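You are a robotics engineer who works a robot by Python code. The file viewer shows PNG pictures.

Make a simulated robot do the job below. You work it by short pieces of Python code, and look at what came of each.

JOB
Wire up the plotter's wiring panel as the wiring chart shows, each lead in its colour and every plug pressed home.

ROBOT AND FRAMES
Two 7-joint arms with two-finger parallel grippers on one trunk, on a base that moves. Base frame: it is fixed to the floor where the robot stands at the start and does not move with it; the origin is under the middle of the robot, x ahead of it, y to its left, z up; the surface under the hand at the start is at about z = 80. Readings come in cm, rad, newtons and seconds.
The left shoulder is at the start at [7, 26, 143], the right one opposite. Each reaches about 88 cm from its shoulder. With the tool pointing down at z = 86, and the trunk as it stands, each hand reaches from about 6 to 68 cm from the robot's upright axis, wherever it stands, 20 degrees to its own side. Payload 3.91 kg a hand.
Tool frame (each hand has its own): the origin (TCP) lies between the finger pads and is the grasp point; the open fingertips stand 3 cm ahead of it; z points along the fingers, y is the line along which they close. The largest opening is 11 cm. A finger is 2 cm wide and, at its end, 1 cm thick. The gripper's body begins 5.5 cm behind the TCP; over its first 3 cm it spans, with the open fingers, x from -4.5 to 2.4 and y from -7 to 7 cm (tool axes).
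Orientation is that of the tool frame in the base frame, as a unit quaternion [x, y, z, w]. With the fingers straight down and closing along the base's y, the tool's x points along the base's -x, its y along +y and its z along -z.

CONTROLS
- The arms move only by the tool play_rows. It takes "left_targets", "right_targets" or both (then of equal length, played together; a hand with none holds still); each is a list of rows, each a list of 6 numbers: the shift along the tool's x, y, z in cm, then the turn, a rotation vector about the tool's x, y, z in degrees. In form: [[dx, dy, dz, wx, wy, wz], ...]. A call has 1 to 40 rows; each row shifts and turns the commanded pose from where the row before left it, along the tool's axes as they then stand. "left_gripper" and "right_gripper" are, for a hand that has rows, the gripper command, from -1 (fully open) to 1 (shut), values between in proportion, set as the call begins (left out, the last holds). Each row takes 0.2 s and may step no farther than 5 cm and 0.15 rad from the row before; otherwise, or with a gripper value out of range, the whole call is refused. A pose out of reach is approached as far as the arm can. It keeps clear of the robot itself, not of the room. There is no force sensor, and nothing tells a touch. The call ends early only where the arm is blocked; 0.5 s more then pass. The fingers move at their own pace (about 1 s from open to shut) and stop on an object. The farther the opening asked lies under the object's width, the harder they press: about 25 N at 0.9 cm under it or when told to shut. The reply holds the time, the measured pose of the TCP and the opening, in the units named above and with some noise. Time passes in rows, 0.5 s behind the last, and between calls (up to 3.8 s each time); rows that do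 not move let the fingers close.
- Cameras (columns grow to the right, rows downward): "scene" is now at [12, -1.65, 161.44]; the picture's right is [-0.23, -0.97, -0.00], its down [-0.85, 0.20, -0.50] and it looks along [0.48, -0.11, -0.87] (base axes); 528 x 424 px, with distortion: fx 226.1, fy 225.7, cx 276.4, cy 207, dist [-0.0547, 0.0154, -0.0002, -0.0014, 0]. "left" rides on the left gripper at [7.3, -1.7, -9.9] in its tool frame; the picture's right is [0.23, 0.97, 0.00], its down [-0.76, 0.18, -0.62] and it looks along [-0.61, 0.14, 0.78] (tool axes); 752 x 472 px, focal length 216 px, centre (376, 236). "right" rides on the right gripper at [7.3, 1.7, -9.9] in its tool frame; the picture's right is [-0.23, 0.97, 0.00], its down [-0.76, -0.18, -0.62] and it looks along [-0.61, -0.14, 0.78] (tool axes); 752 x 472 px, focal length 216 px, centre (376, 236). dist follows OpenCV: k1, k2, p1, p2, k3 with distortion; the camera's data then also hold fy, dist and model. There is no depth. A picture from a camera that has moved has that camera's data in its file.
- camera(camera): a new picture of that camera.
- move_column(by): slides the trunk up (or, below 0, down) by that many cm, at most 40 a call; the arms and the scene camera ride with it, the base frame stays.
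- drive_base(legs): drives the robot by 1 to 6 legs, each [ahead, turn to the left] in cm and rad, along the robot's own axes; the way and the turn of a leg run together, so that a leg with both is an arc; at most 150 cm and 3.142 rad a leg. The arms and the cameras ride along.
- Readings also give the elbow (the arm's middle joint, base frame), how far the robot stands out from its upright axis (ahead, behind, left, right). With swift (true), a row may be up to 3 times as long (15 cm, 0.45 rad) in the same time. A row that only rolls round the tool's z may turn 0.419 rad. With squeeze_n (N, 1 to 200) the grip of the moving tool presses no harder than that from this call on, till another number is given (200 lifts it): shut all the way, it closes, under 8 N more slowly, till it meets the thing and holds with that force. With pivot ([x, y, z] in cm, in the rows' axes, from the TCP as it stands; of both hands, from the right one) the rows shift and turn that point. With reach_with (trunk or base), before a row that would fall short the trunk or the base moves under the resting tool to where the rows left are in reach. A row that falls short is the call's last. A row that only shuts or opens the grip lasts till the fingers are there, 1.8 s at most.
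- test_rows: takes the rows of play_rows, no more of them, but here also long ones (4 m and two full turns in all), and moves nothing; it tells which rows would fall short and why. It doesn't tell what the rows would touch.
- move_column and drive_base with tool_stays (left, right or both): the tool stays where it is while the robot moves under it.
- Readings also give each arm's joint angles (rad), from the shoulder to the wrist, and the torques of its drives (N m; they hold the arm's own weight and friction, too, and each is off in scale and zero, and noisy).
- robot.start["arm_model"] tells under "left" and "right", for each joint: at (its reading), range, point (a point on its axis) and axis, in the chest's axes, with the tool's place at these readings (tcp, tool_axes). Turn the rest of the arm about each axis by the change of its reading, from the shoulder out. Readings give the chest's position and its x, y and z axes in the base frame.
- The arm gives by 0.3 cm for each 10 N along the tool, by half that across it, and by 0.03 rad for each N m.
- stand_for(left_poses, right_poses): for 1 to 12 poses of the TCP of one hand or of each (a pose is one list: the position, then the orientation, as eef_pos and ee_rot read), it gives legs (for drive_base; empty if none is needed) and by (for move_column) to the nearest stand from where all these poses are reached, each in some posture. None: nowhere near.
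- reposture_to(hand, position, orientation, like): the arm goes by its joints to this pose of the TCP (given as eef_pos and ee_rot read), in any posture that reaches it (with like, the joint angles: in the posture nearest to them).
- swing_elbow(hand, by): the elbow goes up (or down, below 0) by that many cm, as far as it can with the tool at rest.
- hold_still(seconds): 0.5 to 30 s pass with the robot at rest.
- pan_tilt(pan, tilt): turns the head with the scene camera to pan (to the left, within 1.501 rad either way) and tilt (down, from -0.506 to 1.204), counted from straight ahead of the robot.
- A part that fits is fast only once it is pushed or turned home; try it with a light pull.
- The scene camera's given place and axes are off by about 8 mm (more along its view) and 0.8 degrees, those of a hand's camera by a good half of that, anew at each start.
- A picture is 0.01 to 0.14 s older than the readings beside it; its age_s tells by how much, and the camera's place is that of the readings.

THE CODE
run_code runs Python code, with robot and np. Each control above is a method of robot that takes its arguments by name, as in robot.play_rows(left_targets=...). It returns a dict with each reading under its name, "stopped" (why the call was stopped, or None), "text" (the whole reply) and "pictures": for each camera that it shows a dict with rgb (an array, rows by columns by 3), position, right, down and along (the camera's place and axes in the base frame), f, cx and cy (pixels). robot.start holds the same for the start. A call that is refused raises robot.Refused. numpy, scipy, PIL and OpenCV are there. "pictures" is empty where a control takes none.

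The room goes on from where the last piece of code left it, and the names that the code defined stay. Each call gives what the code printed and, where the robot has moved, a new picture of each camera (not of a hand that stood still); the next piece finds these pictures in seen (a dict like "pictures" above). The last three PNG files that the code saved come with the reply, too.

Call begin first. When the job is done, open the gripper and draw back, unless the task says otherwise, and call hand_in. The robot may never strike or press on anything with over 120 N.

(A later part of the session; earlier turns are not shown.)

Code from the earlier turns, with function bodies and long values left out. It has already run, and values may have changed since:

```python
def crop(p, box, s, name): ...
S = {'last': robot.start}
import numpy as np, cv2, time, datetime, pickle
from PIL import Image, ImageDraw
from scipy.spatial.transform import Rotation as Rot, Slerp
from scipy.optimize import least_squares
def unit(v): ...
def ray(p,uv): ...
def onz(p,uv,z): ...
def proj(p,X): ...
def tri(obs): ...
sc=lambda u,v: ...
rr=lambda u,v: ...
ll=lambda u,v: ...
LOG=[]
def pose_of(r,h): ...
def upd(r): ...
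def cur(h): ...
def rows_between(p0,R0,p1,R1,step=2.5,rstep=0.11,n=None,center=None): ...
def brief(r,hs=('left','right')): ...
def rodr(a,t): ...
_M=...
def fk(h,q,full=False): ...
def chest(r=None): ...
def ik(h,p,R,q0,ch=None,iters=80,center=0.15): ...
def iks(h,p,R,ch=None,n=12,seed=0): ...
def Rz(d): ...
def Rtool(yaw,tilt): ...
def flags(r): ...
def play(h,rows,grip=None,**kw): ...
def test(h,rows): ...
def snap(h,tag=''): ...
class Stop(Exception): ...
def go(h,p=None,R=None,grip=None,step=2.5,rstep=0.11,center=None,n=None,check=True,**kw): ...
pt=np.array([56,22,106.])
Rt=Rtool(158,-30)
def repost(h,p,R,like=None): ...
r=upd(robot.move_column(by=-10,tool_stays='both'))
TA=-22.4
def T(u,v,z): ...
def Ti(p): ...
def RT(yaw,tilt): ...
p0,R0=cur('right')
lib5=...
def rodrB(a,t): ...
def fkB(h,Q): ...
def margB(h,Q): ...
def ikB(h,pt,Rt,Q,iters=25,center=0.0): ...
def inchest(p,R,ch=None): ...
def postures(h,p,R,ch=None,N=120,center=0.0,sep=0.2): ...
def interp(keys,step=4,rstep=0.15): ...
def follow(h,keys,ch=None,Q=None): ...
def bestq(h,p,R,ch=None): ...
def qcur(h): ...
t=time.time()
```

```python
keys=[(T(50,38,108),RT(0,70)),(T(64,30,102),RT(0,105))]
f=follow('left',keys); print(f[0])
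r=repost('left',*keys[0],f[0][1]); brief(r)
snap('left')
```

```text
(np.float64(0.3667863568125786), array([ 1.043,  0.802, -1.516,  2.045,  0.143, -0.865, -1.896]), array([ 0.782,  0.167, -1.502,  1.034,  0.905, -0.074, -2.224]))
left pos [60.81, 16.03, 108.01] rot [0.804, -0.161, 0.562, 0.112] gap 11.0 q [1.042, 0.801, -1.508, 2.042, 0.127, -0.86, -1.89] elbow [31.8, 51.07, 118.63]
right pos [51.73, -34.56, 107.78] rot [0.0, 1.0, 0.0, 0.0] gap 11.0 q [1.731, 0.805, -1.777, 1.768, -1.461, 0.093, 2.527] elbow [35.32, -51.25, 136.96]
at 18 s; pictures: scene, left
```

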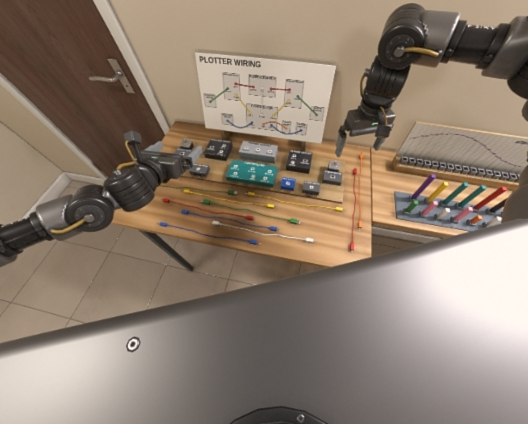

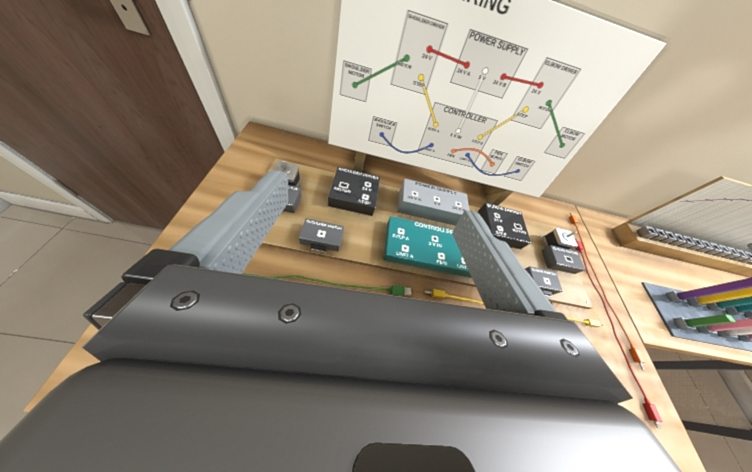

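```python
pa=LOG[-1]
r=go('left',T(64,28,97),RT(-5,100)); brief(r,['left'])
pb=snap('left')
crop(pb,(150,0,700,280),2.6,'a.png')
```

```text
left pos [69.77, 1.64, 97.03] rot [0.626, -0.151, 0.744, 0.179] gap 11.0 q [0.754, 0.133, -1.522, 0.927, 0.819, 0.0, -2.152] elbow [33.04, 27.93, 105.31]
at 21 s; pictures: scene, left, a.png
```

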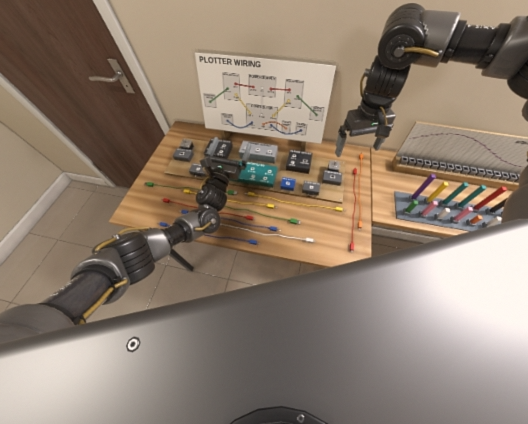

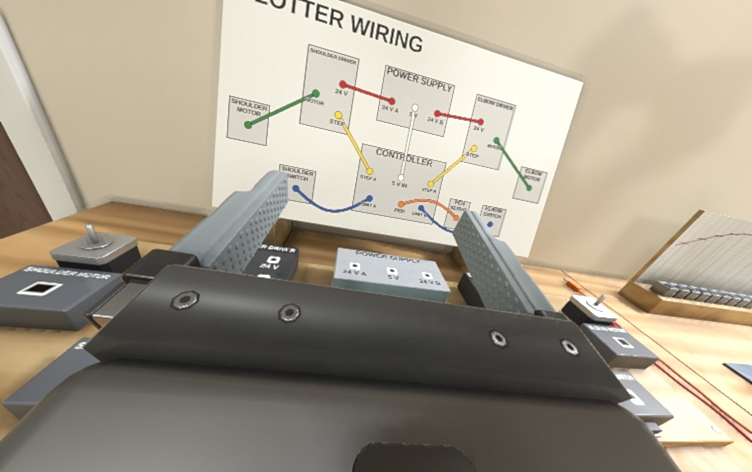

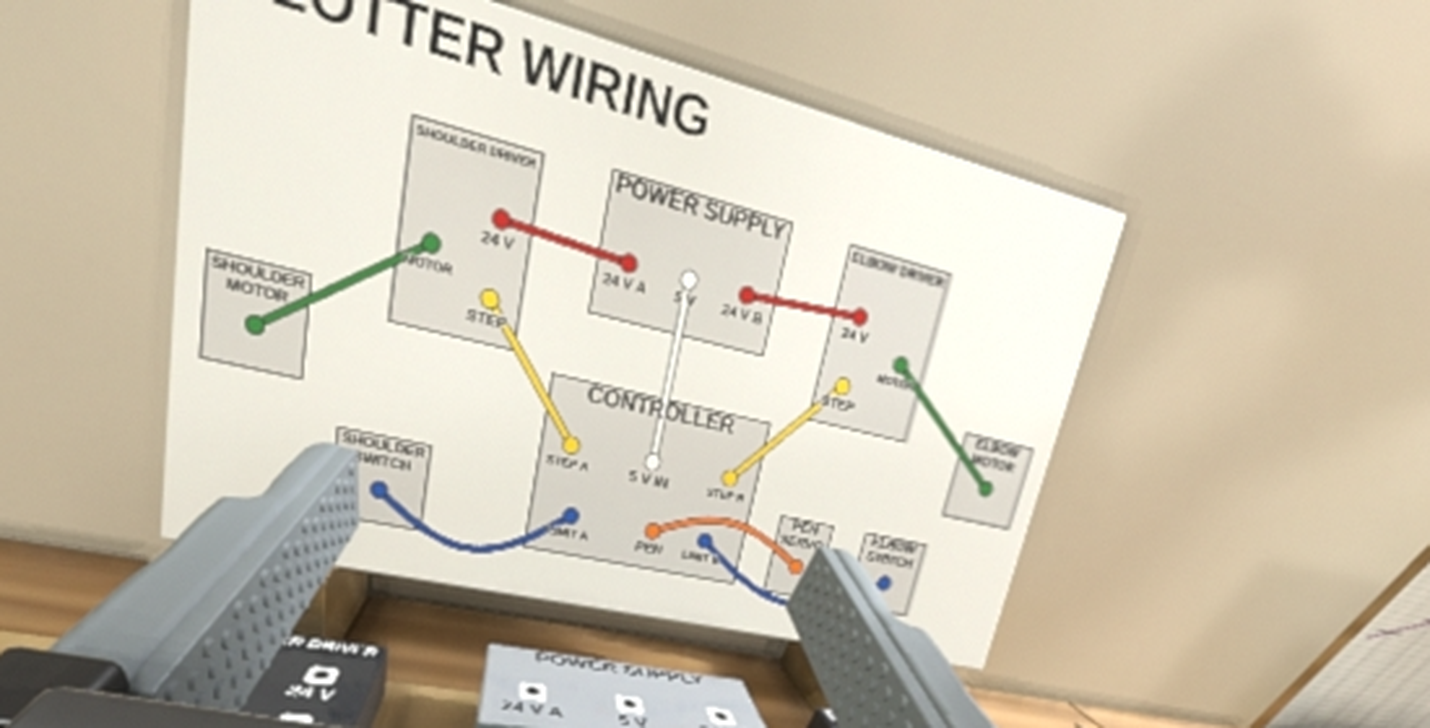

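```python
r=go('left',T(60,30,98),RT(0,60)); snap('left')
r=go('left',T(62,26,95),RT(0,42)); brief(r,['left'])
p=snap('left'); crop(p,(100,0,660,300),2.6,'a.png')
```

```text
left pos [67.18, 0.32, 94.98] rot [0.915, -0.183, 0.351, 0.074] gap 11.0 q [0.974, 0.175, -1.161, 1.288, -0.679, -0.859, -1.649] elbow [38.85, 29.71, 112.87]
at 24 s; pictures: scene, left, a.png
```

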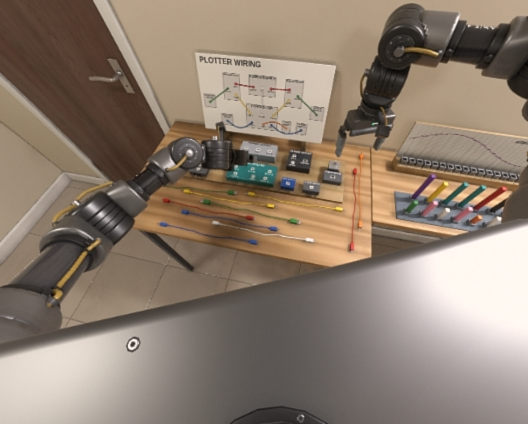

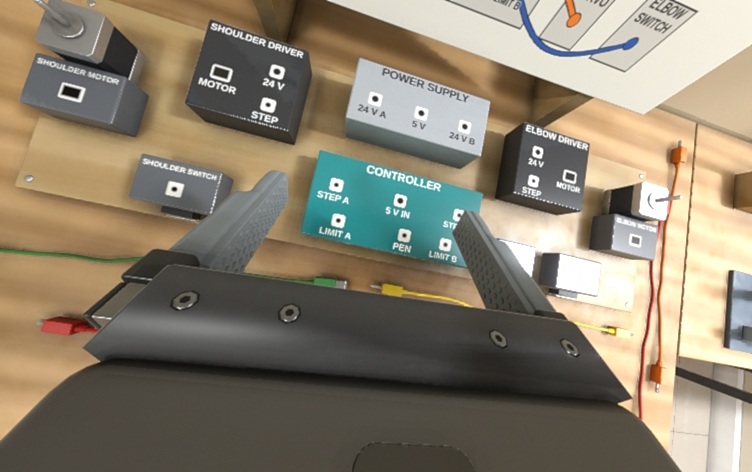

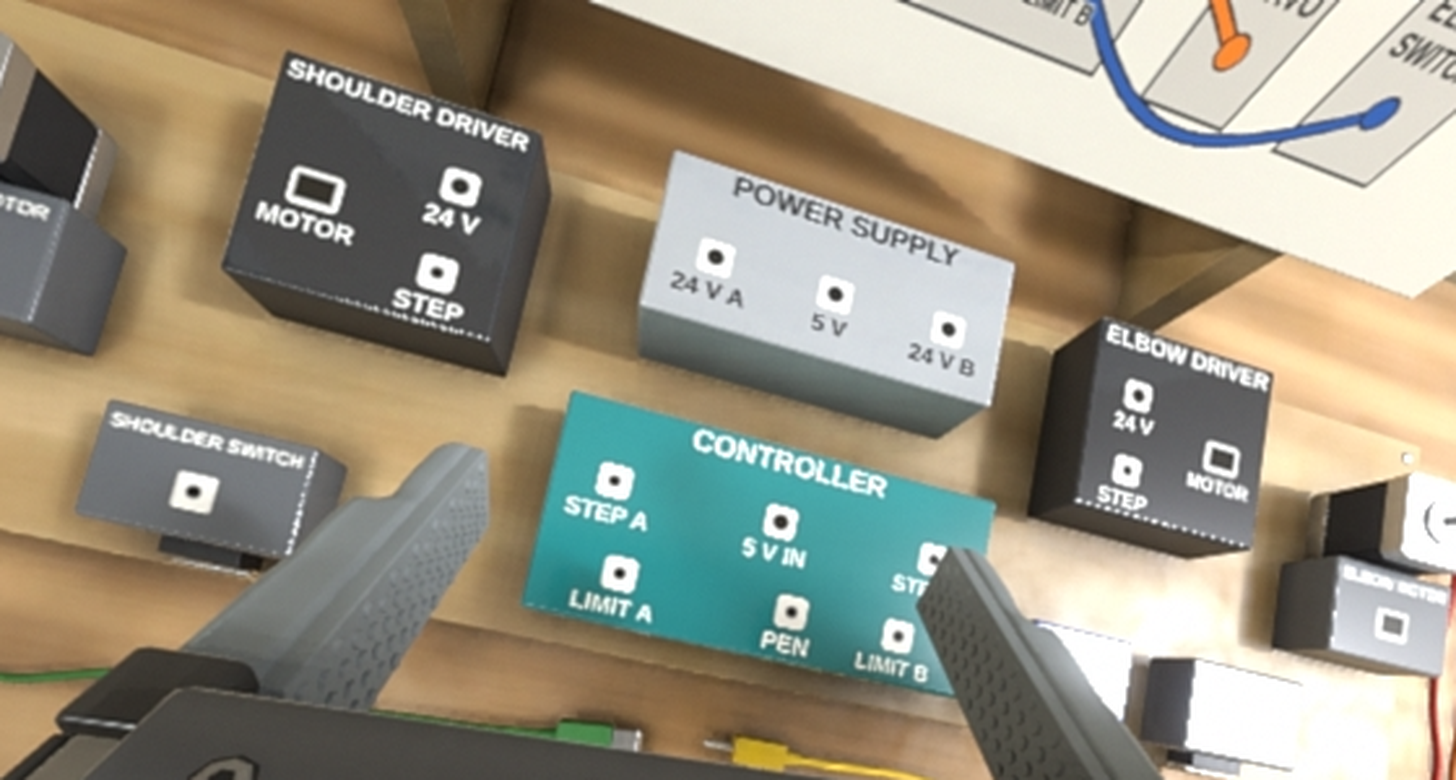

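```python
def sheet(ps,name,cols=2,s=1.0,box=None):
    ims=[]
    for p in ps:
        im=Image.fromarray(np.asarray(p['rgb'] if isinstance(p,dict) else p).astype(np.uint8))
        if box: im=im.crop(box)
        if s!=1: im=im.resize((int(im.width*s),int(im.height*s)),Image.LANCZOS)
        if isinstance(p,dict) and 'i' in p: ImageDraw.Draw(im).text((4,4),str(p['i']),fill=(255,0,255))
        ims.append(im)
    w=max(i.width for i in ims); hh=max(i.height for i in ims); n=len(ims)
    o=Image.new('RGB',(w*min(cols,n),hh*((n+cols-1)//cols)))
    for k,i in enumerate(ims): o.paste(i,((k%cols)*w,(k//cols)*hh))
    o.save(name)
ps=[]
for u,v,z,yw,tl in [(62,42,94,0,40),(60,46,95,25,30),(66,40,93,-45,35),(66,32,93,-85,30),(62,22,94,-60,20),(62,30,94,-120,15),(62,32,94,-150,-10),(64,30,93,-175,-25)]:
    try:
        go('left',T(u,v,z),RT(yw,tl)); ps.append(snap('left','cal')); print(ps[-1]['i'],qcur('left'))
    except Stop as e: print('skip',(u,v,z,yw,tl),e)
sheet(ps,'a.png',2,1,(0,0,752,330))
```

```text
9 [ 1.031  0.367 -1.131  1.115 -0.702 -0.562 -1.784]
10 [ 1.082  0.295 -0.984  0.991 -1.014 -0.834 -1.381]
  (off by 0.40 cm 1.32 deg) [-0.283  0.239  0.16 ]
11 [ 1.241 -0.044 -2.506  0.07  -0.026  0.969 -1.412]
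skip (66, 32, 93, -85, 30) left hand would fall short: row 1, 2, 3, 4, 5, 6, 7 (row 1: the arm is stretched; short by 0.8 cm and 0.07 rad; no clear posture reaches the last pose from here; it does with the base 10.0 cm ahead and 0.0 to the left and the trunk moved by -15.0; with reach_with the robot looks for a place from which the rows are in reach)
  (off by 0.27 cm 0.52 deg) [ 0.125  0.116 -0.21 ]
12 [ 1.501 -0.176 -2.299  0.709 -0.613  0.571 -1.758]
skip (62, 30, 94, -120, 15) left hand would fall short: row 5, 6, 7, 8, 9, 10 (row 5: joint 3 at its end (1 is at the shoulder); short by 0.8 cm and 0.105 rad; the last pose is in reach with the trunk moved by -10.0 cm; with reach_with the robot looks for a place from which the rows are in reach)
skip (62, 32, 94, -150, -10) left hand would fall short: row 12, 13, 14, 15 (row 12: joint 3, 7 at its end (1 is at the shoulder); short by 0.8 cm and 0.105 rad; another posture of the arm reaches the last pose; with reach_with the robot looks for a place from which the rows are in reach)
skip (64, 30, 93, -175, -25) left hand would fall short: row 15, 16, 17, 18, 19, 20 (row 15: joint 3, 7 at its end (1 is at the shoulder); short by 0.4 cm and 0.087 rad; another posture of the arm reaches the last pose; with reach_with the robot looks for a place from which the rows are in reach)
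at 32 s; pictures: scene, left, a.png
```

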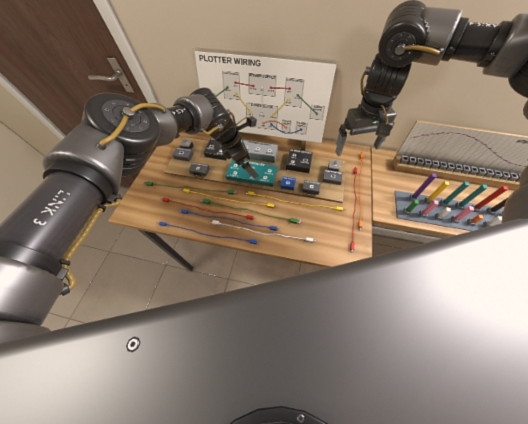

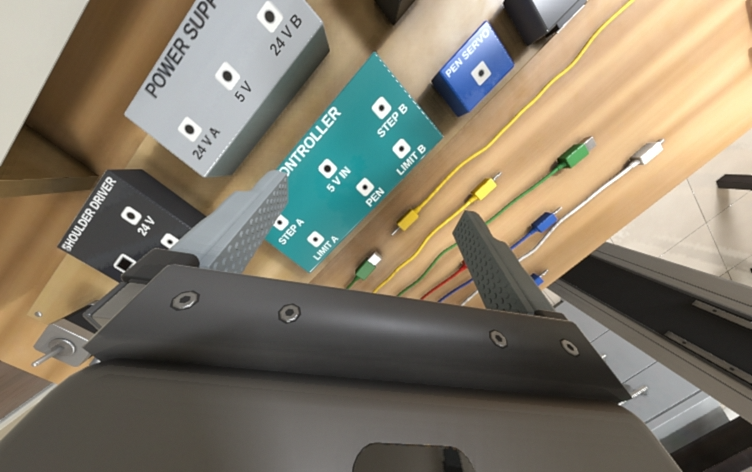

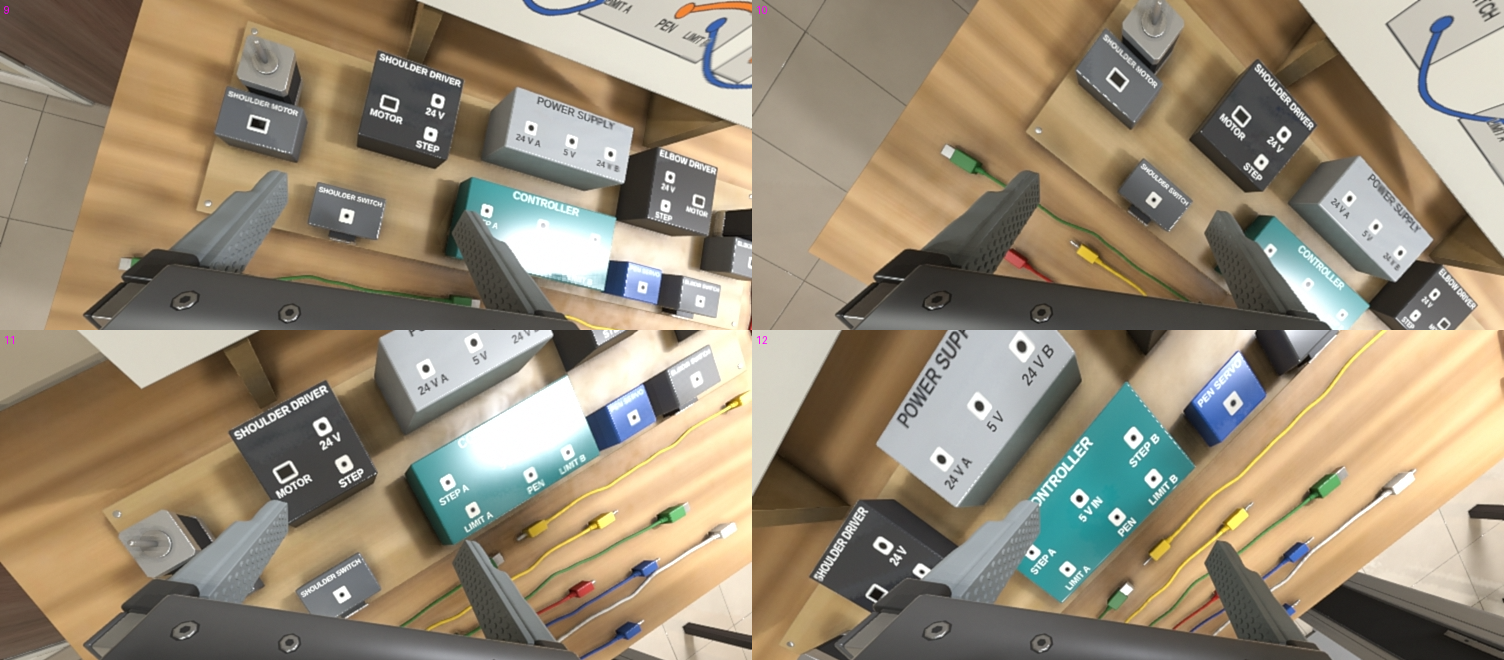

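```python
lib6 = r'''
def gray(p): return np.asarray(p['rgb'],float).mean(2)
def hole(p,uv,rad=7,maxd=4.5):
    """subpixel centre of a dark hole enclosed by white near uv"""
    g=np.asarray(p['rgb'],float).min(2); u,v=int(round(uv[0])),int(round(uv[1])); rad=int(rad)
    if u-rad<0 or v-rad<0 or u+rad>=g.shape[1] or v+rad>=g.shape[0]: return None
    w=g[v-rad:v+rad+1,u-rad:u+rad+1]; s=4
    W=cv2.resize(w,None,fx=s,fy=s,interpolation=cv2.INTER_CUBIC)
    hi=np.percentile(W,93); c=int(maxd*s); m=W.shape[0]//2; lo=W[max(0,m-c):m+c,max(0,m-c):m+c].min()
    if hi-lo<55: return None
    th=lo+0.55*(hi-lo)
    n,lab,st,cen=cv2.connectedComponentsWithStats((W<th).astype(np.uint8),connectivity=4); best=None
    for k in range(1,n):
        x,y,ww,hh,a=st[k]
        if x==0 or y==0 or x+ww==W.shape[1] or y+hh==W.shape[0] or a<25: continue
        ys,xs=np.nonzero(lab==k); wt=np.minimum(th-W[ys,xs],0.3*(hi-lo))
        if W[ys,xs].min()>lo+0.25*(hi-lo): continue
        cx=((xs*wt).sum()/wt.sum()+.5)/s-.5+u-rad; cy=((ys*wt).sum()/wt.sum()+.5)/s-.5+v-rad
        d=np.hypot(cx-uv[0],cy-uv[1])
        if d<maxd and (best is None or d<best[0]): best=(d,cx,cy,a/s/s)
    return None if best is None else np.array(best[1:3])
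def nominal(h):
    p=robot.start['pictures'][h]; tp,tR=pose_of(robot.start,h)
    Rc=tR.T@np.stack([p['right'],p['down'],p['along']],1); u,s,vt=np.linalg.svd(Rc)
    return dict(t=tR.T@(p['position']-tp),R=u@vt,f=216.,cx=376.,cy=236.)
CAL={h:nominal(h) for h in ('left','right')}
def cam(p,c=None):
    """picture with calibrated camera data"""
    if p['cam']=='scene': return p
    c=c or CAL[p['cam']]; R=p['tR']@c['R']; o=dict(p)
    o.update(position=p['tp']+p['tR']@c['t'],right=R[:,0],down=R[:,1],along=R[:,2],f=c['f'],cx=c['cx'],cy=c['cy']); return o
'''
open('lib6.py','w').write(lib6); exec(lib6)
for p in LOG:
    if p['cam']!='scene':
        Rc=p['tR'].T@np.stack([p['right'],p['down'],p['along']],1)
        print(p['i'],p['cam'],p['tR'].T@(p['position']-p['tp']),np.degrees(Rot.from_matrix(CAL[p['cam']]['R'].T@Rc).as_rotvec()))
man={8:dict(SM=(71,92),SD_M=(221,73),SD_24=(277,72),SD_ST=(268,105),SS=(174,189),PS_A=(375,99),PS_5=(421,113),PS_B=(465,127),C_SA=(336,185),C_LA=(338,220),C_5=(400,201),C_PEN=(404,235),C_LB=(445,245),C_SB=(459,215),ED_24=(537,152),ED_ST=(533,181),ED_M=(570,177),EM=(635,241)),
9:dict(SM=(258,124),SD_M=(389,103),SD_24=(438,101),SD_ST=(430,134),SS=(346,215),PS_A=(531,128),PS_5=(572,141),PS_B=(610,154),C_SA=(487,211),ED_24=(670,177),ED_ST=(665,206),ED_M=(699,201),PEN=(642,287),ES=(700,301)),
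11:dict(SD_M=(285,142),SD_24=(323,97),SD_ST=(344,134),SS=(341,264),PS_A=(426,39),PS_5=(474,12),C_SA=(448,152),C_LA=(473,180),C_PEN=(530,144),C_LB=(568,123),PEN=(633,87),ES=(697,49)),
12:dict(PS_A=(190,129),PS_5=(228,76),PS_B=(270,16),C_SA=(280,222),C_LA=(315,239),C_5=(327,169),C_PEN=(365,187),C_SB=(381,107),C_LB=(401,148),PEN=(481,73),SD_24=(131,215)),
5:dict(EM=(568,258),ES=(546,280))}
names=sorted({k for m in man.values() for k in m})
SOCK={}
for n in names:
    X,res=tri([(cam(LOG[i]),m[n]) for i,m in man.items() if n in m]); SOCK[n]=X; print(n,Ti(X),np.round(res,1))
```

```text
0 left [ 7.3  -1.61 -9.87] [ 0.003  0.002 -0.005]
1 right [ 7.67  1.73 -9.82] [-0. -0. -0.]
2 left [ 7.374 -1.629 -9.833] [-0.016 -0.006 -0.   ]
4 left [ 7.4   -1.646 -9.868] [ 0.083 -0.024 -0.025]
5 left [ 7.232 -1.596 -9.972] [-0.014  0.041 -0.062]
6 left [ 7.223 -1.796 -9.88 ] [ 0.091 -0.113  0.144]
7 left [ 7.333 -1.733 -9.805] [ 0.082 -0.065 -0.046]
8 left [ 7.36  -1.583 -9.901] [ 0.119 -0.158 -0.158]
9 left [ 7.39  -1.738 -9.947] [0.046 0.108 0.123]
10 left [ 7.355 -1.664 -9.887] [-0.045 -0.109 -0.046]
11 left [ 7.221 -1.611 -9.703] [ 0.161 -0.103  0.011]
12 left [ 7.333 -1.711 -9.811] [ 0.1   -0.143 -0.006]
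C_5 [66.774 22.252 84.635] [1.1 1.4]
C_LA [63.477 28.359 84.691] [0.8 0.2 0.8]
C_LB [62.967 16.364 84.71 ] [1.5 0.7 1.9]
C_PEN [63.219 21.158 84.673] [1.3 1.2 0.3]
C_SA [67.101 29.167 84.678] [1.5 0.8 0.9 0.2]
C_SB [66.593 15.157 84.49 ] [1.1 1.5]
ED_24 [75.79   6.728 85.335] [1.4 1.5]
ED_M [73.898  1.632 85.206] [1.6 1.8]
ED_ST [72.198  6.792 85.291] [1.2 1.3]
EM [ 67.759 -10.041  84.461] [0.6 0.3]
ES [61.743 -2.42  84.192] [2.5 1.3 1.5]
PEN [62.273  7.572 84.722] [0.6 0.6 0.1]
PS_5 [76.038 21.847 86.254] [1.7 1.4 1.4 1.2]
PS_A [76.23  26.822 86.179] [1.6 1.2 1.  0.4]
PS_B [75.779 16.848 86.293] [1.7 1.3 0.9]
SD_24 [77.039 36.884 85.094] [1.9 1.1 1.  0.5]
SD_M [75.564 41.829 84.899] [1.8 1.2 1.3]
SD_ST [73.525 37.05  84.979] [1.5 0.9 0.9]
SM [70.54 53.62 84.27] [0.8 0.7]
SS [63.654 43.929 84.186] [1.2 1.2 0.9]
at 32 s; pictures: none, as the robot has not moved
```

```python
lib7 = r'''
NOM={'left':dict(t=np.array([7.325,-1.67,-9.865]),R=nominal('left')['R']),'right':dict(t=np.array([7.67,1.73,-9.82]),R=nominal('right')['R'])}
def given(p):
    R=np.stack([p['right'],p['down'],p['along']],1); u,s,vt=np.linalg.svd(R); return np.asarray(p['position'],float),u@vt
def toolpose(p,w=1.0):
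    """tool pose from the camera's given place (w=1) or from the reading (w=0)"""
    c,Rc=given(p); N=NOM[p['cam']]; R=Rc@N['R'].T; t=c-R@N['t']
    if w==1: return t,R
    return p['tp']+(t-p['tp'])*w, p['tR']@Rot.from_rotvec(w*Rot.from_matrix(p['tR'].T@R).as_rotvec()).as_matrix()
WG=[1.0]
def cam(p,c=None,w=None):
    if p['cam']=='scene': return p
    c=c or CAL[p['cam']]; tp,tR=toolpose(p,WG[0] if w is None else w); R=tR@c['R']; o=dict(p)
    o.update(position=tp+tR@c['t'],right=R[:,0],down=R[:,1],along=R[:,2],f=c['f'],cx=c['cx'],cy=c['cy'],tp=tp,tR=tR); return o
def visible(p,uv):
    u,v=uv
    return 8<u<744 and 8<v<250+ (u*0.09 if p['cam']=='left' else (752-u)*0.09)
def detect(p,maxd=4.5,names=None):
    c=cam(p); out={}
    for n,X in SOCK.items():
        if names and n not in names: continue
        d=(X-c['position'])@c['along']
        if d<4 or d>40 or unit(c['position']-X)[2]<0.4: continue
        uv=proj(c,X)
        if not visible(p,uv): continue
        r=hole(p,uv,rad=max(6,int(c['f']*1.0/d*(1.3 if n in('SM','EM','SD_M','ED_M') else 1))+2),maxd=maxd)
        if r is not None: out[n]=r
    return out
def bundle(OBS,hands,w=None,intr=False,fixpts=False):
    names=sorted({n for m in OBS.values() for n in m}); k=9
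    def un(x):
        C={}
        for j,h in enumerate(hands):
            y=x[j*k:j*k+k]; C[h]=dict(t=NOM[h]['t']+y[:3],R=NOM[h]['R']@Rot.from_rotvec(y[3:6]).as_matrix(),f=216+y[6],cx=376+y[7],cy=236+y[8])
        return C,{n:SOCK[n]+x[len(hands)*k+3*j:][:3] for j,n in enumerate(names)}
    def res(x,split=False):
        C,X=un(x); out={}
        for i,m in OBS.items():
            if not m: continue
            c=cam(LOG[i],C[LOG[i]['cam']],w); out[i]=proj(c,np.array([X[n] for n in m]))-np.array(list(m.values()))
        if split: return out
        pr=[np.r_[x[j*k:j*k+3]/1.0,x[j*k+3:j*k+6]/0.03,x[j*k+6:j*k+9]*np.array(intr if intr else [30,1,1])]*0.3 for j in range(len(hands))]
        return np.concatenate([v.ravel() for v in out.values()]+pr+[x[len(hands)*k:]*(100 if fixpts else 0.05)])
    s=least_squares(res,np.zeros(len(hands)*k+3*len(names)),loss='soft_l1',f_scale=0.4,x_scale='jac')
    C,X=un(s.x); return C,X,res(s.x,True),s
'''
open('lib7.py','w').write(lib7); exec(lib7)
OBS={p['i']:detect(p) for p in LOG if p['cam']=='left'}
print({i:len(m) for i,m in OBS.items()})
for w in (0,0.5,1):
    C,X,R_,s=bundle(OBS,['left'],w)
    print(w,s.cost,s.x[:9],{i:round(float(np.median(np.linalg.norm(v,axis=1))),2) for i,v in R_.items()})
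```

```text
{0: 6, 2: 1, 4: 1, 5: 1, 6: 0, 7: 17, 8: 17, 9: 14, 10: 6, 11: 11, 12: 12}
0 5.131096011362353 [-0.373  0.114  0.677  0.    -0.01   0.008  0.005 -0.837  0.442] {0: 0.13, 2: 0.65, 4: 1.55, 5: 0.26, 7: 0.28, 8: 0.27, 9: 0.33, 10: 0.36, 11: 0.23, 12: 0.17}
0.5 4.153703639953649 [-0.471  0.092  0.679  0.006 -0.009  0.006  0.004 -1.18  -0.155] {0: 0.16, 2: 0.79, 4: 1.65, 5: 0.65, 7: 0.25, 8: 0.3, 9: 0.23, 10: 0.28, 11: 0.06, 12: 0.13}
1 8.086973172498709 [-0.565  0.061  0.687  0.011 -0.009  0.004  0.002 -1.642 -0.82 ] {0: 0.27, 2: 0.86, 4: 1.71, 5: 1.2, 7: 0.4, 8: 0.5, 9: 0.63, 10: 0.27, 11: 0.21, 12: 0.12}
at 32 s; pictures: none, as the robot has not moved
```

```python
WG[0]=0.5
C,X,R_,s=bundle(OBS,['left']); CAL.update(C); SOCK.update(X)
ps=[]
for u,v,z,yw,tl in [(52,26,96,-20,30),(42,16,94,0,35),(42,32,94,0,35),(42,48,94,0,35)]:
    try:
        go('left',T(u,v,z),RT(yw,tl)); ps.append(snap('left','leads')); print(ps[-1]['i'],qcur('left'))
    except Stop as e: print('skip',(u,v,z,yw,tl),e)
sheet(ps,'a.png',2,1,(0,0,752,330))
```

```text
(off by 0.51 cm 0.47 deg) [-0.374 -0.223  0.26 ]
13 [ 1.491  0.298 -1.951  1.655 -0.707 -0.396 -1.084]
  (off by 0.29 cm 0.36 deg) [ 0.182 -0.178 -0.14 ]
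14 [ 1.379  0.017 -1.957  1.93  -1.213 -0.92  -0.096]
  (off by 0.34 cm 0.19 deg) [0.045 0.119 0.31 ]
15 [ 1.419  0.518 -2.007  2.021 -0.733 -0.846 -0.742]
16 [ 1.438  0.862 -2.033  1.836 -0.45  -0.492 -1.246]
at 40 s; pictures: scene, left, a.png
```

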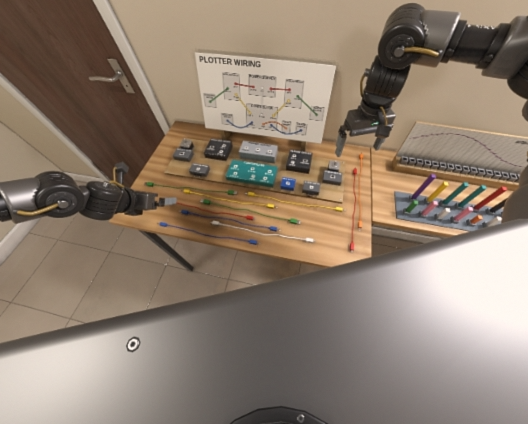

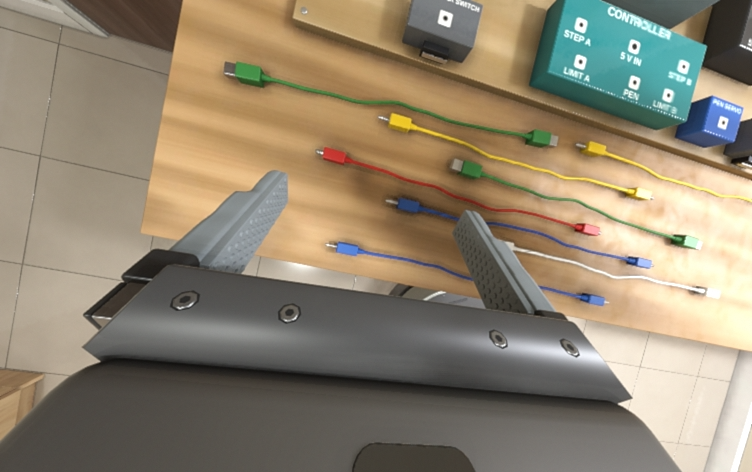

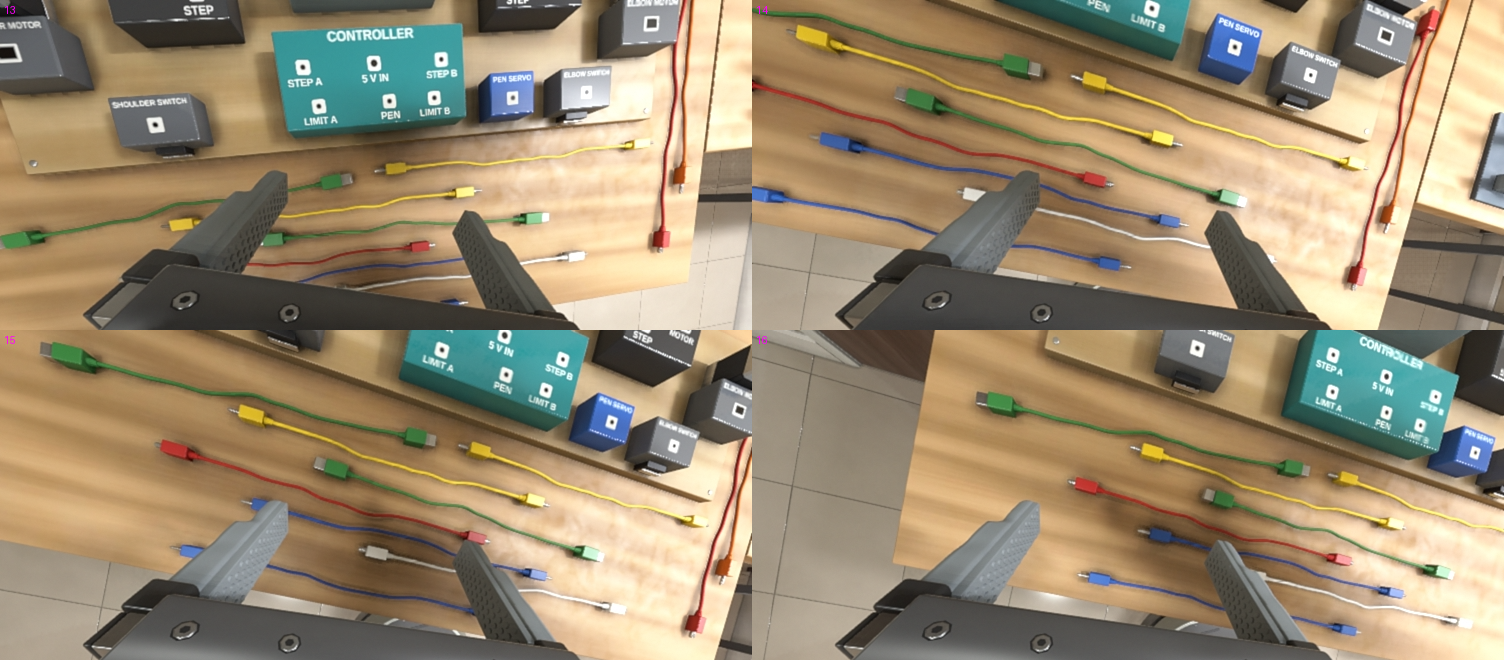

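```python
lib8 = r'''
def ortho(p,u0,u1,v0,v1,z,s=20,grid=5,raw=False):
    """top view in table axes: up = +U, left = +V; s px per cm"""
    c=cam(p); us=u1-(np.arange(int((u1-u0)*s))+.5)/s; vs=v1-(np.arange(int((v1-v0)*s))+.5)/s
    UU,VV=np.meshgrid(us,vs,indexing='ij'); X=np.stack([UU,VV,np.full_like(UU,z)],-1)@Rz(TA).T
    uv=proj(c,X).astype(np.float32); uv[((X-c['position'])@c['along'])<1]=-10
    im=cv2.remap(np.asarray(p['rgb'],np.uint8),uv[...,0],uv[...,1],cv2.INTER_CUBIC)
    if raw: return im
    im=Image.fromarray(im); d=ImageDraw.Draw(im,'RGBA')
    if grid:
        for u in np.arange(np.ceil(u0/grid)*grid,u1+1e-6,grid):
            y=(u1-u)*s; d.line([(0,y),(im.width,y)],fill=(0,255,255,70)); d.text((1,y+1),'%g'%u,fill=(255,0,255))
        for v in np.arange(np.ceil(v0/grid)*grid,v1+1e-6,grid):
            x=(v1-v)*s; d.line([(x,0),(x,im.height)],fill=(0,255,255,70)); d.text((x+2,1),'%g'%v,fill=(255,0,255))
    return np.array(im)
def recal(hands=('left',),idx=None,**kw):
    global OBS
    for it in range(2):
        OBS={p['i']:detect(p,maxd=4.5 if it==0 else 2.0) for p in LOG if p['cam'] in hands and (idx is None or p['i'] in idx)}
        C,X,R_,s=bundle(OBS,list(hands),**kw); CAL.update(C); SOCK.update(X)
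    print('cost',s.cost,'n',sum(len(m) for m in OBS.values()))
    for j,h in enumerate(hands): print(h,s.x[9*j:9*j+3],np.degrees(s.x[9*j+3:9*j+6]),s.x[9*j+6:9*j+9])
    print({i:(len(v),round(float(np.median(np.linalg.norm(v,axis=1))),2)) for i,v in R_.items()})
'''
open('lib8.py','w').write(lib8); exec(lib8)
recal()
for n in SOCK: print(n,Ti(SOCK[n]))
print('screw L',[Ti(x) if k==0 else x for k,x in enumerate(tri([(cam(LOG[16]),(304,11)),(cam(LOG[13]),(33,163)),(cam(LOG[9]),(208,204)),(cam(LOG[8]),(29,179))]))])
print('table corner',[Ti(x) if k==0 else x for k,x in enumerate(tri([(cam(LOG[16]),(141,232)),(cam(LOG[10]),(56,252)),(cam(LOG[0]),(579,189))]))])
sheet([ortho(LOG[16],33,62,10,70,81,s=22),ortho(LOG[14],33,62,-26,34,81,s=22)],'a.png',1)
```

```text
cost 18.111923524368503 n 141
left [-0.503  0.003  0.735] [ 0.549 -0.428  0.172] [-0.    -1.22  -0.892]
{0: (11, 0.49), 2: (9, 0.28), 4: (6, 0.95), 5: (1, 0.68), 6: (4, 0.45), 7: (17, 0.25), 8: (17, 0.53), 9: (15, 0.47), 10: (11, 0.21), 11: (12, 0.61), 12: (12, 0.46), 13: (9, 1.05), 14: (3, 0.66), 15: (6, 0.96), 16: (8, 0.67)}
C_5 [67.063 22.327 83.826]
C_LA [63.714 28.458 83.835]
C_LB [63.2   16.474 83.841]
C_PEN [63.407 21.272 83.83 ]
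C_SA [67.352 29.301 83.839]
C_SB [66.794 15.301 83.8  ]
ED_24 [76.006  6.822 84.453]
ED_M [74.07   1.998 84.368]
ED_ST [72.443  6.935 84.406]
EM [68.089 -9.242 83.8  ]
ES [61.999 -1.615 83.559]
PEN [62.356  7.44  83.574]
PS_5 [76.194 21.979 85.517]
PS_A [76.407 26.951 85.504]
PS_B [75.981 17.001 85.514]
SD_24 [77.251 36.994 84.479]
SD_M [75.661 41.857 84.504]
SD_ST [73.666 37.139 84.475]
SM [70.763 53.69  83.875]
SS [63.872 43.956 83.62 ]
screw L [array([62.594, 57.944, 81.246]), [0.2931260436940932, 0.5996615445279463, 0.1941912942708328, 0.4505674346898206]]
table corner [array([37.438, 70.601, 80.329]), [0.627129094125617, 0.9453253800891717, 0.6510659654075253]]
at 40 s; pictures: a.png
```

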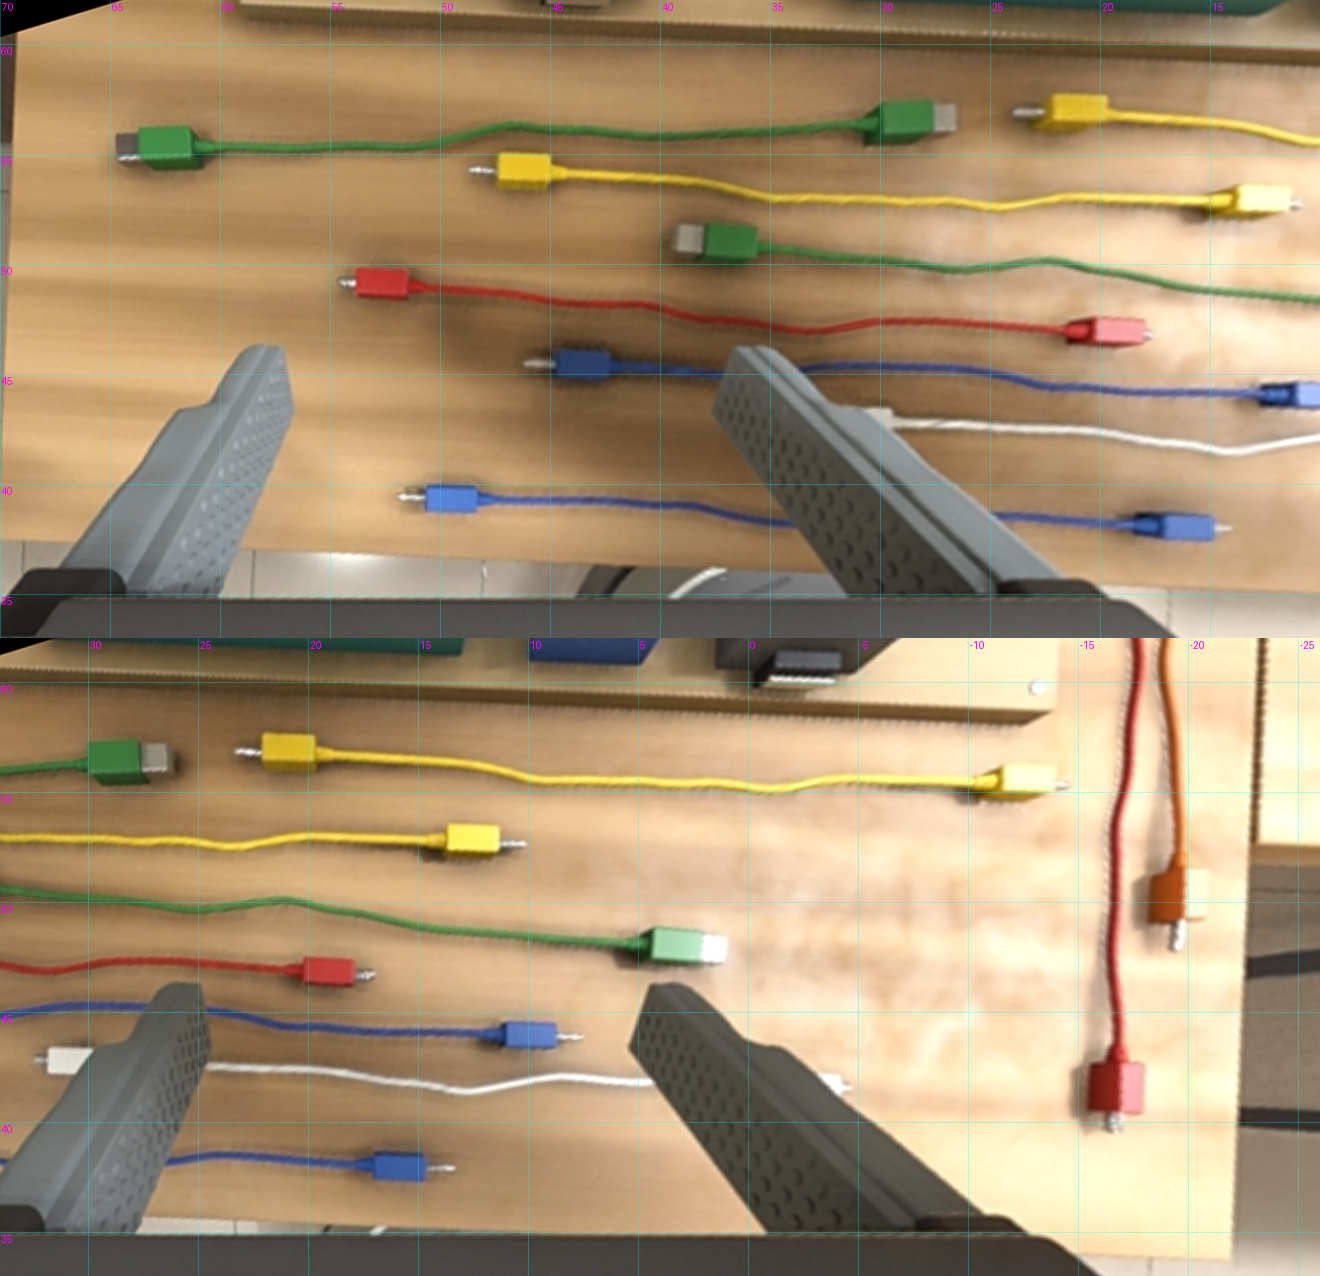

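```python
def oldT(u,v,z): return Rz(-22.4)@np.array([u,v,z],float)
TA=-24.8
for n in SOCK: print(n,Ti(SOCK[n]).round(2),end='; ')
print()
PL=dict(G1L=(55.3,62.5,90),G1R=(56.4,28.8,-90),Y1L=(56.9,20.9,90),Y1R=(55.5,-12.7,-90),Y2L=(54.2,46.2,90),Y2R=(52.8,12.5,-90),G2L=(51.1,36.8,90),G2R=(48,3.3,-90),
 R1L=(49.1,52.6,90),R1R=(46.8,19,-90),B1L=(45.4,43.5,90),B1R=(43.9,9.9,-90),WL=(42.8,30.8,90),WR=(41.7,-3,-90),B2L=(39.4,49.5,90),B2R=(38,15.8,-90),R2N=(41.5,-16.7,180),R2F=(75,-18,0),ON=(50.3,-19.5,180),OF=(84,-20,0))
PL={k:(oldT(u,v,81),y) for k,(u,v,y) in PL.items()}
for k,(p,y) in PL.items(): print(k,Ti(p).round(1),end='; ')
print()
def stand(u,v,H,hd=0): return T(u,v,H),Rz(TA+hd)
TH=40
def gpose(pt,yaw,tilt,fz=2.3):
    R=RT(yaw,tilt); return np.asarray(pt)-R[:,2]*fz,R
up=np.array([0,0,1.])
tests=[('left','pick',k) for k in ('G1L','Y1L','Y2L','B2L','WL')]+[('right','pick',k) for k in ('G1R','Y1R','B2R','WR')]
t=time.time()
for Ub in (2,8,14):
  for H in (135,127,119):
    ch=stand(Ub,25,H); o=[]
    for h,_,k in tests: o.append(bestq(h,*gpose(PL[k][0],PL[k][1],90-TH),ch)[1])
    o2=[]
    for h,n,yw in [('left','SD_24',135),('left','SD_M',180),('left','SM',180),('left','PS_5',135),('left','PS_B',135),('left','C_LA',135),('right','PS_A',-135),('right','SD_M',180),('right','C_5',-135),('right','ED_24',-135),('right','EM',180),('right','ES',-135)]:
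        o2.append(bestq(h,*gpose(SOCK[n]+2*up,yw,-TH),ch)[1])
    print(Ub,H,np.round(o,2),np.round(o2,2))
print(time.time()-t)
```

```text
C_5 [66.07 25.12 83.83]; C_LA [62.47 31.1  83.83]; C_LB [62.45 19.11 83.84]; C_PEN [62.46 23.91 83.83]; C_SA [66.07 32.1  83.84]; C_SB [66.1  18.08 83.8 ]; ED_24 [75.65 10.   84.45]; ED_M [73.92  5.1  84.37]; ED_ST [72.09  9.96 84.41]; EM [68.42 -6.38 83.8 ]; ES [62.01  0.98 83.56]; PEN [61.99 10.05 83.57]; PS_5 [75.21 25.15 85.52]; PS_A [75.21 30.13 85.5 ]; PS_B [75.2  20.17 85.51]; SD_24 [75.63 40.2  84.48]; SD_M [73.84 44.99 84.5 ]; SD_ST [72.05 40.19 84.48]; SM [68.45 56.61 83.88]; SS [61.98 46.59 83.62]; 
G1L [52.6 64.8 81. ]; G1R [55.1 31.1 81. ]; Y1L [56.  23.3 81. ]; Y1R [ 56.  -10.4  81. ]; Y2L [52.2 48.4 81. ]; Y2R [52.2 14.7 81. ]; G2L [49.5 38.9 81. ]; G2R [47.8  5.3 81. ]; R1L [46.9 54.6 81. ]; R1R [46.  20.9 81. ]; B1L [43.5 45.4 81. ]; B1R [43.4 11.7 81. ]; WL [41.5 32.6 81. ]; WR [41.8 -1.3 81. ]; B2L [37.3 51.1 81. ]; B2R [37.3 17.4 81. ]; R2N [ 42.2 -14.9  81. ]; R2F [ 75.7 -14.8  81. ]; ON [ 51.1 -17.4  81. ]; OF [ 84.8 -16.5  81. ]; 
2 135 [ 0.15 -1.    0.02 -1.   -1.   -1.    0.19 -1.   -1.  ] [ 0.52  0.61  0.91  0.23  0.05  0.64  0.04 -1.    0.45  0.51  0.91  0.98]
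2 127 [ 0. -1. -1. -1. -1. -1. -1. -1. -1.] [ 0.63  0.67  0.86  0.34  0.21  0.69  0.2  -1.    0.5   0.63  0.86  0.86]
2 119 [ 0.   -1.   -1.   -0.01 -1.   -1.   -1.   -1.    0.  ] [ 0.69  0.57  0.7   0.39  0.27  0.71  0.26 -1.    0.53  0.69  0.7   0.71]
8 135 [ 0.06 -1.   -1.   -1.   -1.   -1.    0.06 -1.   -1.  ] [ 0.7   0.71  0.9   0.41  0.29  0.72  0.28 -1.    0.53  0.69  0.9   0.85]
8 127 [ 0. -1. -1. -1. -1. -1. -1. -1. -1.] [ 0.77  0.67  0.71  0.47  0.35  0.68  0.34 -1.    0.57  0.77  0.71  0.65]
8 119 [-1.   -1.   -1.   -0.05 -1.   -1.    0.   -1.   -0.01] [ 0.82  0.41  0.57  0.5   0.38  0.54  0.37 -1.    0.58  0.81  0.57  0.51]
14 135 [ 0. -1. -1. -1. -1. -1. -1. -1. -1.] [ 0.81  0.8   0.7   0.51  0.39  0.69  0.38 -1.    0.59  0.81  0.7   0.68]
14 127 [-1. -1. -1. -1. -1. -1.  0. -1. -1.] [ 0.87  0.54  0.52  0.55  0.43  0.5   0.42 -1.    0.61  0.87  0.52  0.47]
14 119 [-1.   -1.   -0.05 -0.13 -1.   -1.    0.   -1.   -0.06] [ 0.74  0.37  0.36  0.56  0.43  0.34  0.43 -1.    0.53  0.74  0.36  0.3 ]
28.11379313468933
at 40 s; pictures: none, as the robot has not moved
```

```python
tests=[('right',k) for k in ('G1L','Y1L','Y2L','B2L','WL','R1L')]+[('left',k) for k in ('G1R','Y1R','B2R','WR','R1R')]+[('right','R2F'),('right','OF')]
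print([k for h,k in tests])
for Ub in (0,7):
  for H in (135,127):
    ch=stand(Ub,25,H); o=[]
    for h,k in tests: o.append(bestq(h,*gpose(PL[k][0],PL[k][1],90-TH),ch)[1])
    o2=[bestq('right',*gpose(T(50,25,124),yw,tl),ch)[1] for yw,tl in [(90,50),(45,50),(45,80),(-135,-40),(-90,-50),(135,20)]]
    o3=[bestq('left',*gpose(T(50,25,92),yw,-35),ch)[1] for yw in (90,120,150,180)]
    print(Ub,H,np.round(o,2),np.round(o2,2),np.round(o3,2))
```

```text
['G1L', 'Y1L', 'Y2L', 'B2L', 'WL', 'R1L', 'G1R', 'Y1R', 'B2R', 'WR', 'R1R', 'R2F', 'OF']
0 135 [-1.    0.47 -1.    0.06  0.51 -1.    0.57 -1.    0.54 -0.    0.54  0.41 -1.  ] [0.6  0.23 0.11 0.34 0.6  0.3 ] [0.58 0.61 0.47 0.36]
0 127 [-1.    0.59  0.02  0.11  0.57 -0.09  0.69 -1.    0.59  0.08  0.61  0.82 -1.  ] [0.64 0.29 0.08 0.35 0.64 0.25] [0.61 0.58 0.28 0.15]
7 135 [-1.    0.61  0.03  0.11  0.56 -0.09  0.65 -1.    0.57  0.07  0.6   0.88 -1.  ] [ 0.34  0.02 -1.    0.08  0.33  0.4 ] [0.63 0.52 0.36 0.24]
7 127 [-1.    0.71  0.13  0.13  0.61 -0.01  0.73 -1.    0.57  0.11  0.67  1.05  0.65] [ 0.39  0.08 -1.    0.07  0.39  0.38] [0.53 0.36 0.26 0.01]
at 40 s; pictures: none, as the robot has not moved
```

```python
pL,RL=np.array([42,24,105.]),Rtool(-45,25)
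pR,RR=np.array([42,-24,105.]),Rtool(45,25)
go('left',pL,RL)
q,m=bestq('right',pR,RR); print(q,m,qcur('right'))
print(test('right',rows_between(*cur('right'),pR,RR)))
```

```text
(off by 0.31 cm 0.37 deg) [-0.02  0.31  0.02]
[ 1.832  0.888 -2.147  2.401 -0.821 -0.403 -1.026] 0.1124577823474886 [ 1.726  0.805 -1.778  1.766 -1.457  0.087  2.527]
right hand would fall short: row 5, 6, 7, 8, 9, 10, 11, 12, 13, 14, 15, 16, 17, 18, 19, 20, 21, 22 (row 5: joint 5, 7 at its end (1 is at the shoulder); short by 0.5 cm and 0.07 rad; another posture of the arm reaches the last pose; with reach_with the robot looks for a place from which the rows are in reach)
at 42 s; pictures: scene, left
```

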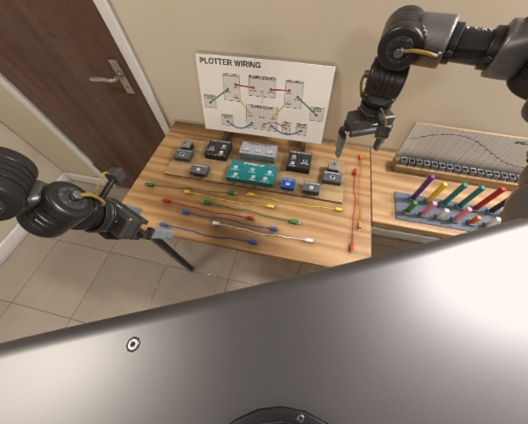

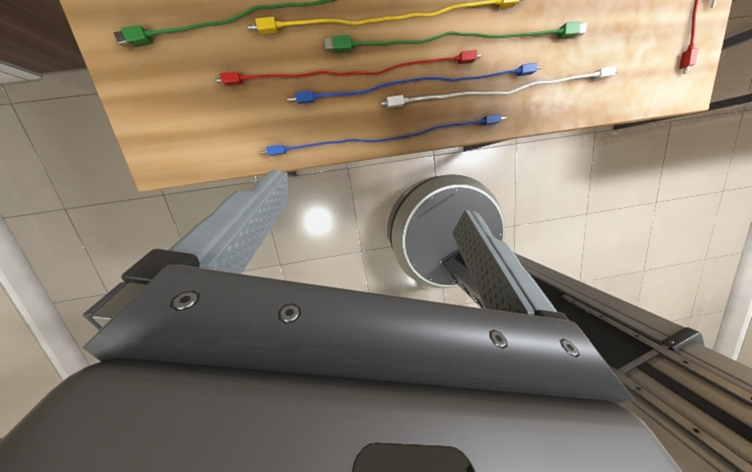

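```python
p0,R0=cur('right')
try:
    go('right',p0+[-7,-3,0],Rtool(150,0))
except Stop as e: print(e)
print(Ti(cur('right')[0]))
pR,RR=np.array([43,-28,107.]),Rtool(70,25)
q,m=bestq('right',pR,RR); print(q,m,qcur('right'))
# predicted joint-space path
for t in np.linspace(0,1,6):
    p,R=fk('right',qcur('right')*(1-t)+q*t); print(Ti(chest()[0]+chest()[1]@p))
```

```text
right hand would fall short: row 5 (row 5: joint 5, 7 at its end (1 is at the shoulder); short by 1.7 cm and 0.105 rad; another posture of the arm reaches the last pose; with reach_with the robot looks for a place from which the rows are in reach)
[ 61.446  -9.701 107.81 ]
[ 1.453  1.102 -1.49   2.242 -1.15  -0.016 -1.67 ] 0.2712006491370875 [ 1.726  0.805 -1.778  1.766 -1.457  0.087  2.527]
[ 61.505  -9.852 107.858]
[ 59.475  -9.112 106.856]
[ 57.372  -8.477 106.311]
[ 55.218  -7.968 106.185]
[ 53.022  -7.6   106.431]
[ 50.779  -7.381 107.   ]
at 42 s; pictures: scene
```

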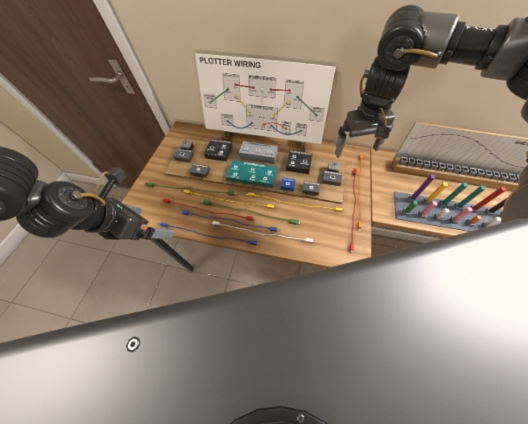

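```python
r=repost('right',pR,RR,q); brief(r)
def drive_to(u,v,hd=0,**kw):
    x,y,a=S['last']['robot x, y, heading']; tgt=T(u,v,0)[:2]; d=tgt-[x,y]; dist=np.linalg.norm(d); wrap=lambda t:(t+np.pi)%(2*np.pi)-np.pi
    fin=np.radians(TA+hd); legs=[]
    if dist>0.5:
        b=np.arctan2(d[1],d[0])
        if abs(wrap(b-a))>np.pi/2+0.3: b=wrap(b+np.pi); dist=-dist
        legs+=[[0,float(wrap(b-a))],[float(dist),0]]; a=b
    legs.append([0,float(wrap(fin-a))]); legs=[l for l in legs if abs(l[0])>0.1 or abs(l[1])>0.003]
    print('legs',legs)
    r=upd(robot.drive_base(legs=legs,**kw)); x,y,a=r['robot x, y, heading']; print('base',Ti([x,y,0])[:2],np.degrees(a)-TA,r['stopped'],flags(r)); return r
r=drive_to(5,25)
r=upd(robot.pan_tilt(pan=0.0,tilt=1.0)); print(r['text'])
```

```text
left pos [42.12, 24.1, 104.98] rot [0.903, -0.371, 0.198, 0.084] gap 11.0 q [1.782, 0.913, -2.053, 2.403, -0.892, -0.387, -1.014] elbow [32.27, 54.29, 137.02]
right pos [43.06, -27.95, 107.01] rot [0.8, 0.56, 0.177, -0.125] gap 11.0 q [1.482, 1.105, -1.52, 2.246, -1.14, -0.009, -1.667] elbow [26.69, -58.68, 131.23]
legs [[0, 0.9448229943936646], [25.589196298312235, 0], [0, -1.3736646488882582]]
base [ 4.767 25.039] 0.7357726045054243 None []
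time: 55.7
left_eef_pos: [63.14, 25.59, 105.19]
left_ee_rot: [0.806, -0.551, 0.177, 0.123]
left_finger_gap: 11.0
left_joint angles: [1.778, 0.913, -2.047, 2.402, -0.894, -0.386, -1.012]
left_joint torques: [15.22, -3.14, 7.17, 2.65, 0.75, -0.14, 0.09]
left_elbow: [66.12, 57.35, 136.78]
right_eef_pos: [42.83, -22.51, 106.85]
right_ee_rot: [0.899, 0.382, 0.198, -0.085]
right_finger_gap: 11.0
right_joint angles: [1.48, 1.105, -1.518, 2.244, -1.14, -0.01, -1.667]
right_joint torques: [14.93, 1.64, 5.22, -0.53, 1.12, 0.12, -0.22]
right_elbow: [15.37, -43.48, 131.54]
trunk travel left (down, up): [-84.0, 10.0]
robot x, y, heading: [14.83, 20.73, -0.419]
stands out: [49.9, 28.4, 61.9, 65.1]
chest position: [15.04, 20.65, 133.12]
chest axes: [[0.9135, -0.4068, -0.0002], [0.4068, 0.9135, 0.0], [0.0002, 0.0, 1.0]]
head pan, tilt: [-0.002, 1.002]
at 56 s; pictures: scene, right, left
```

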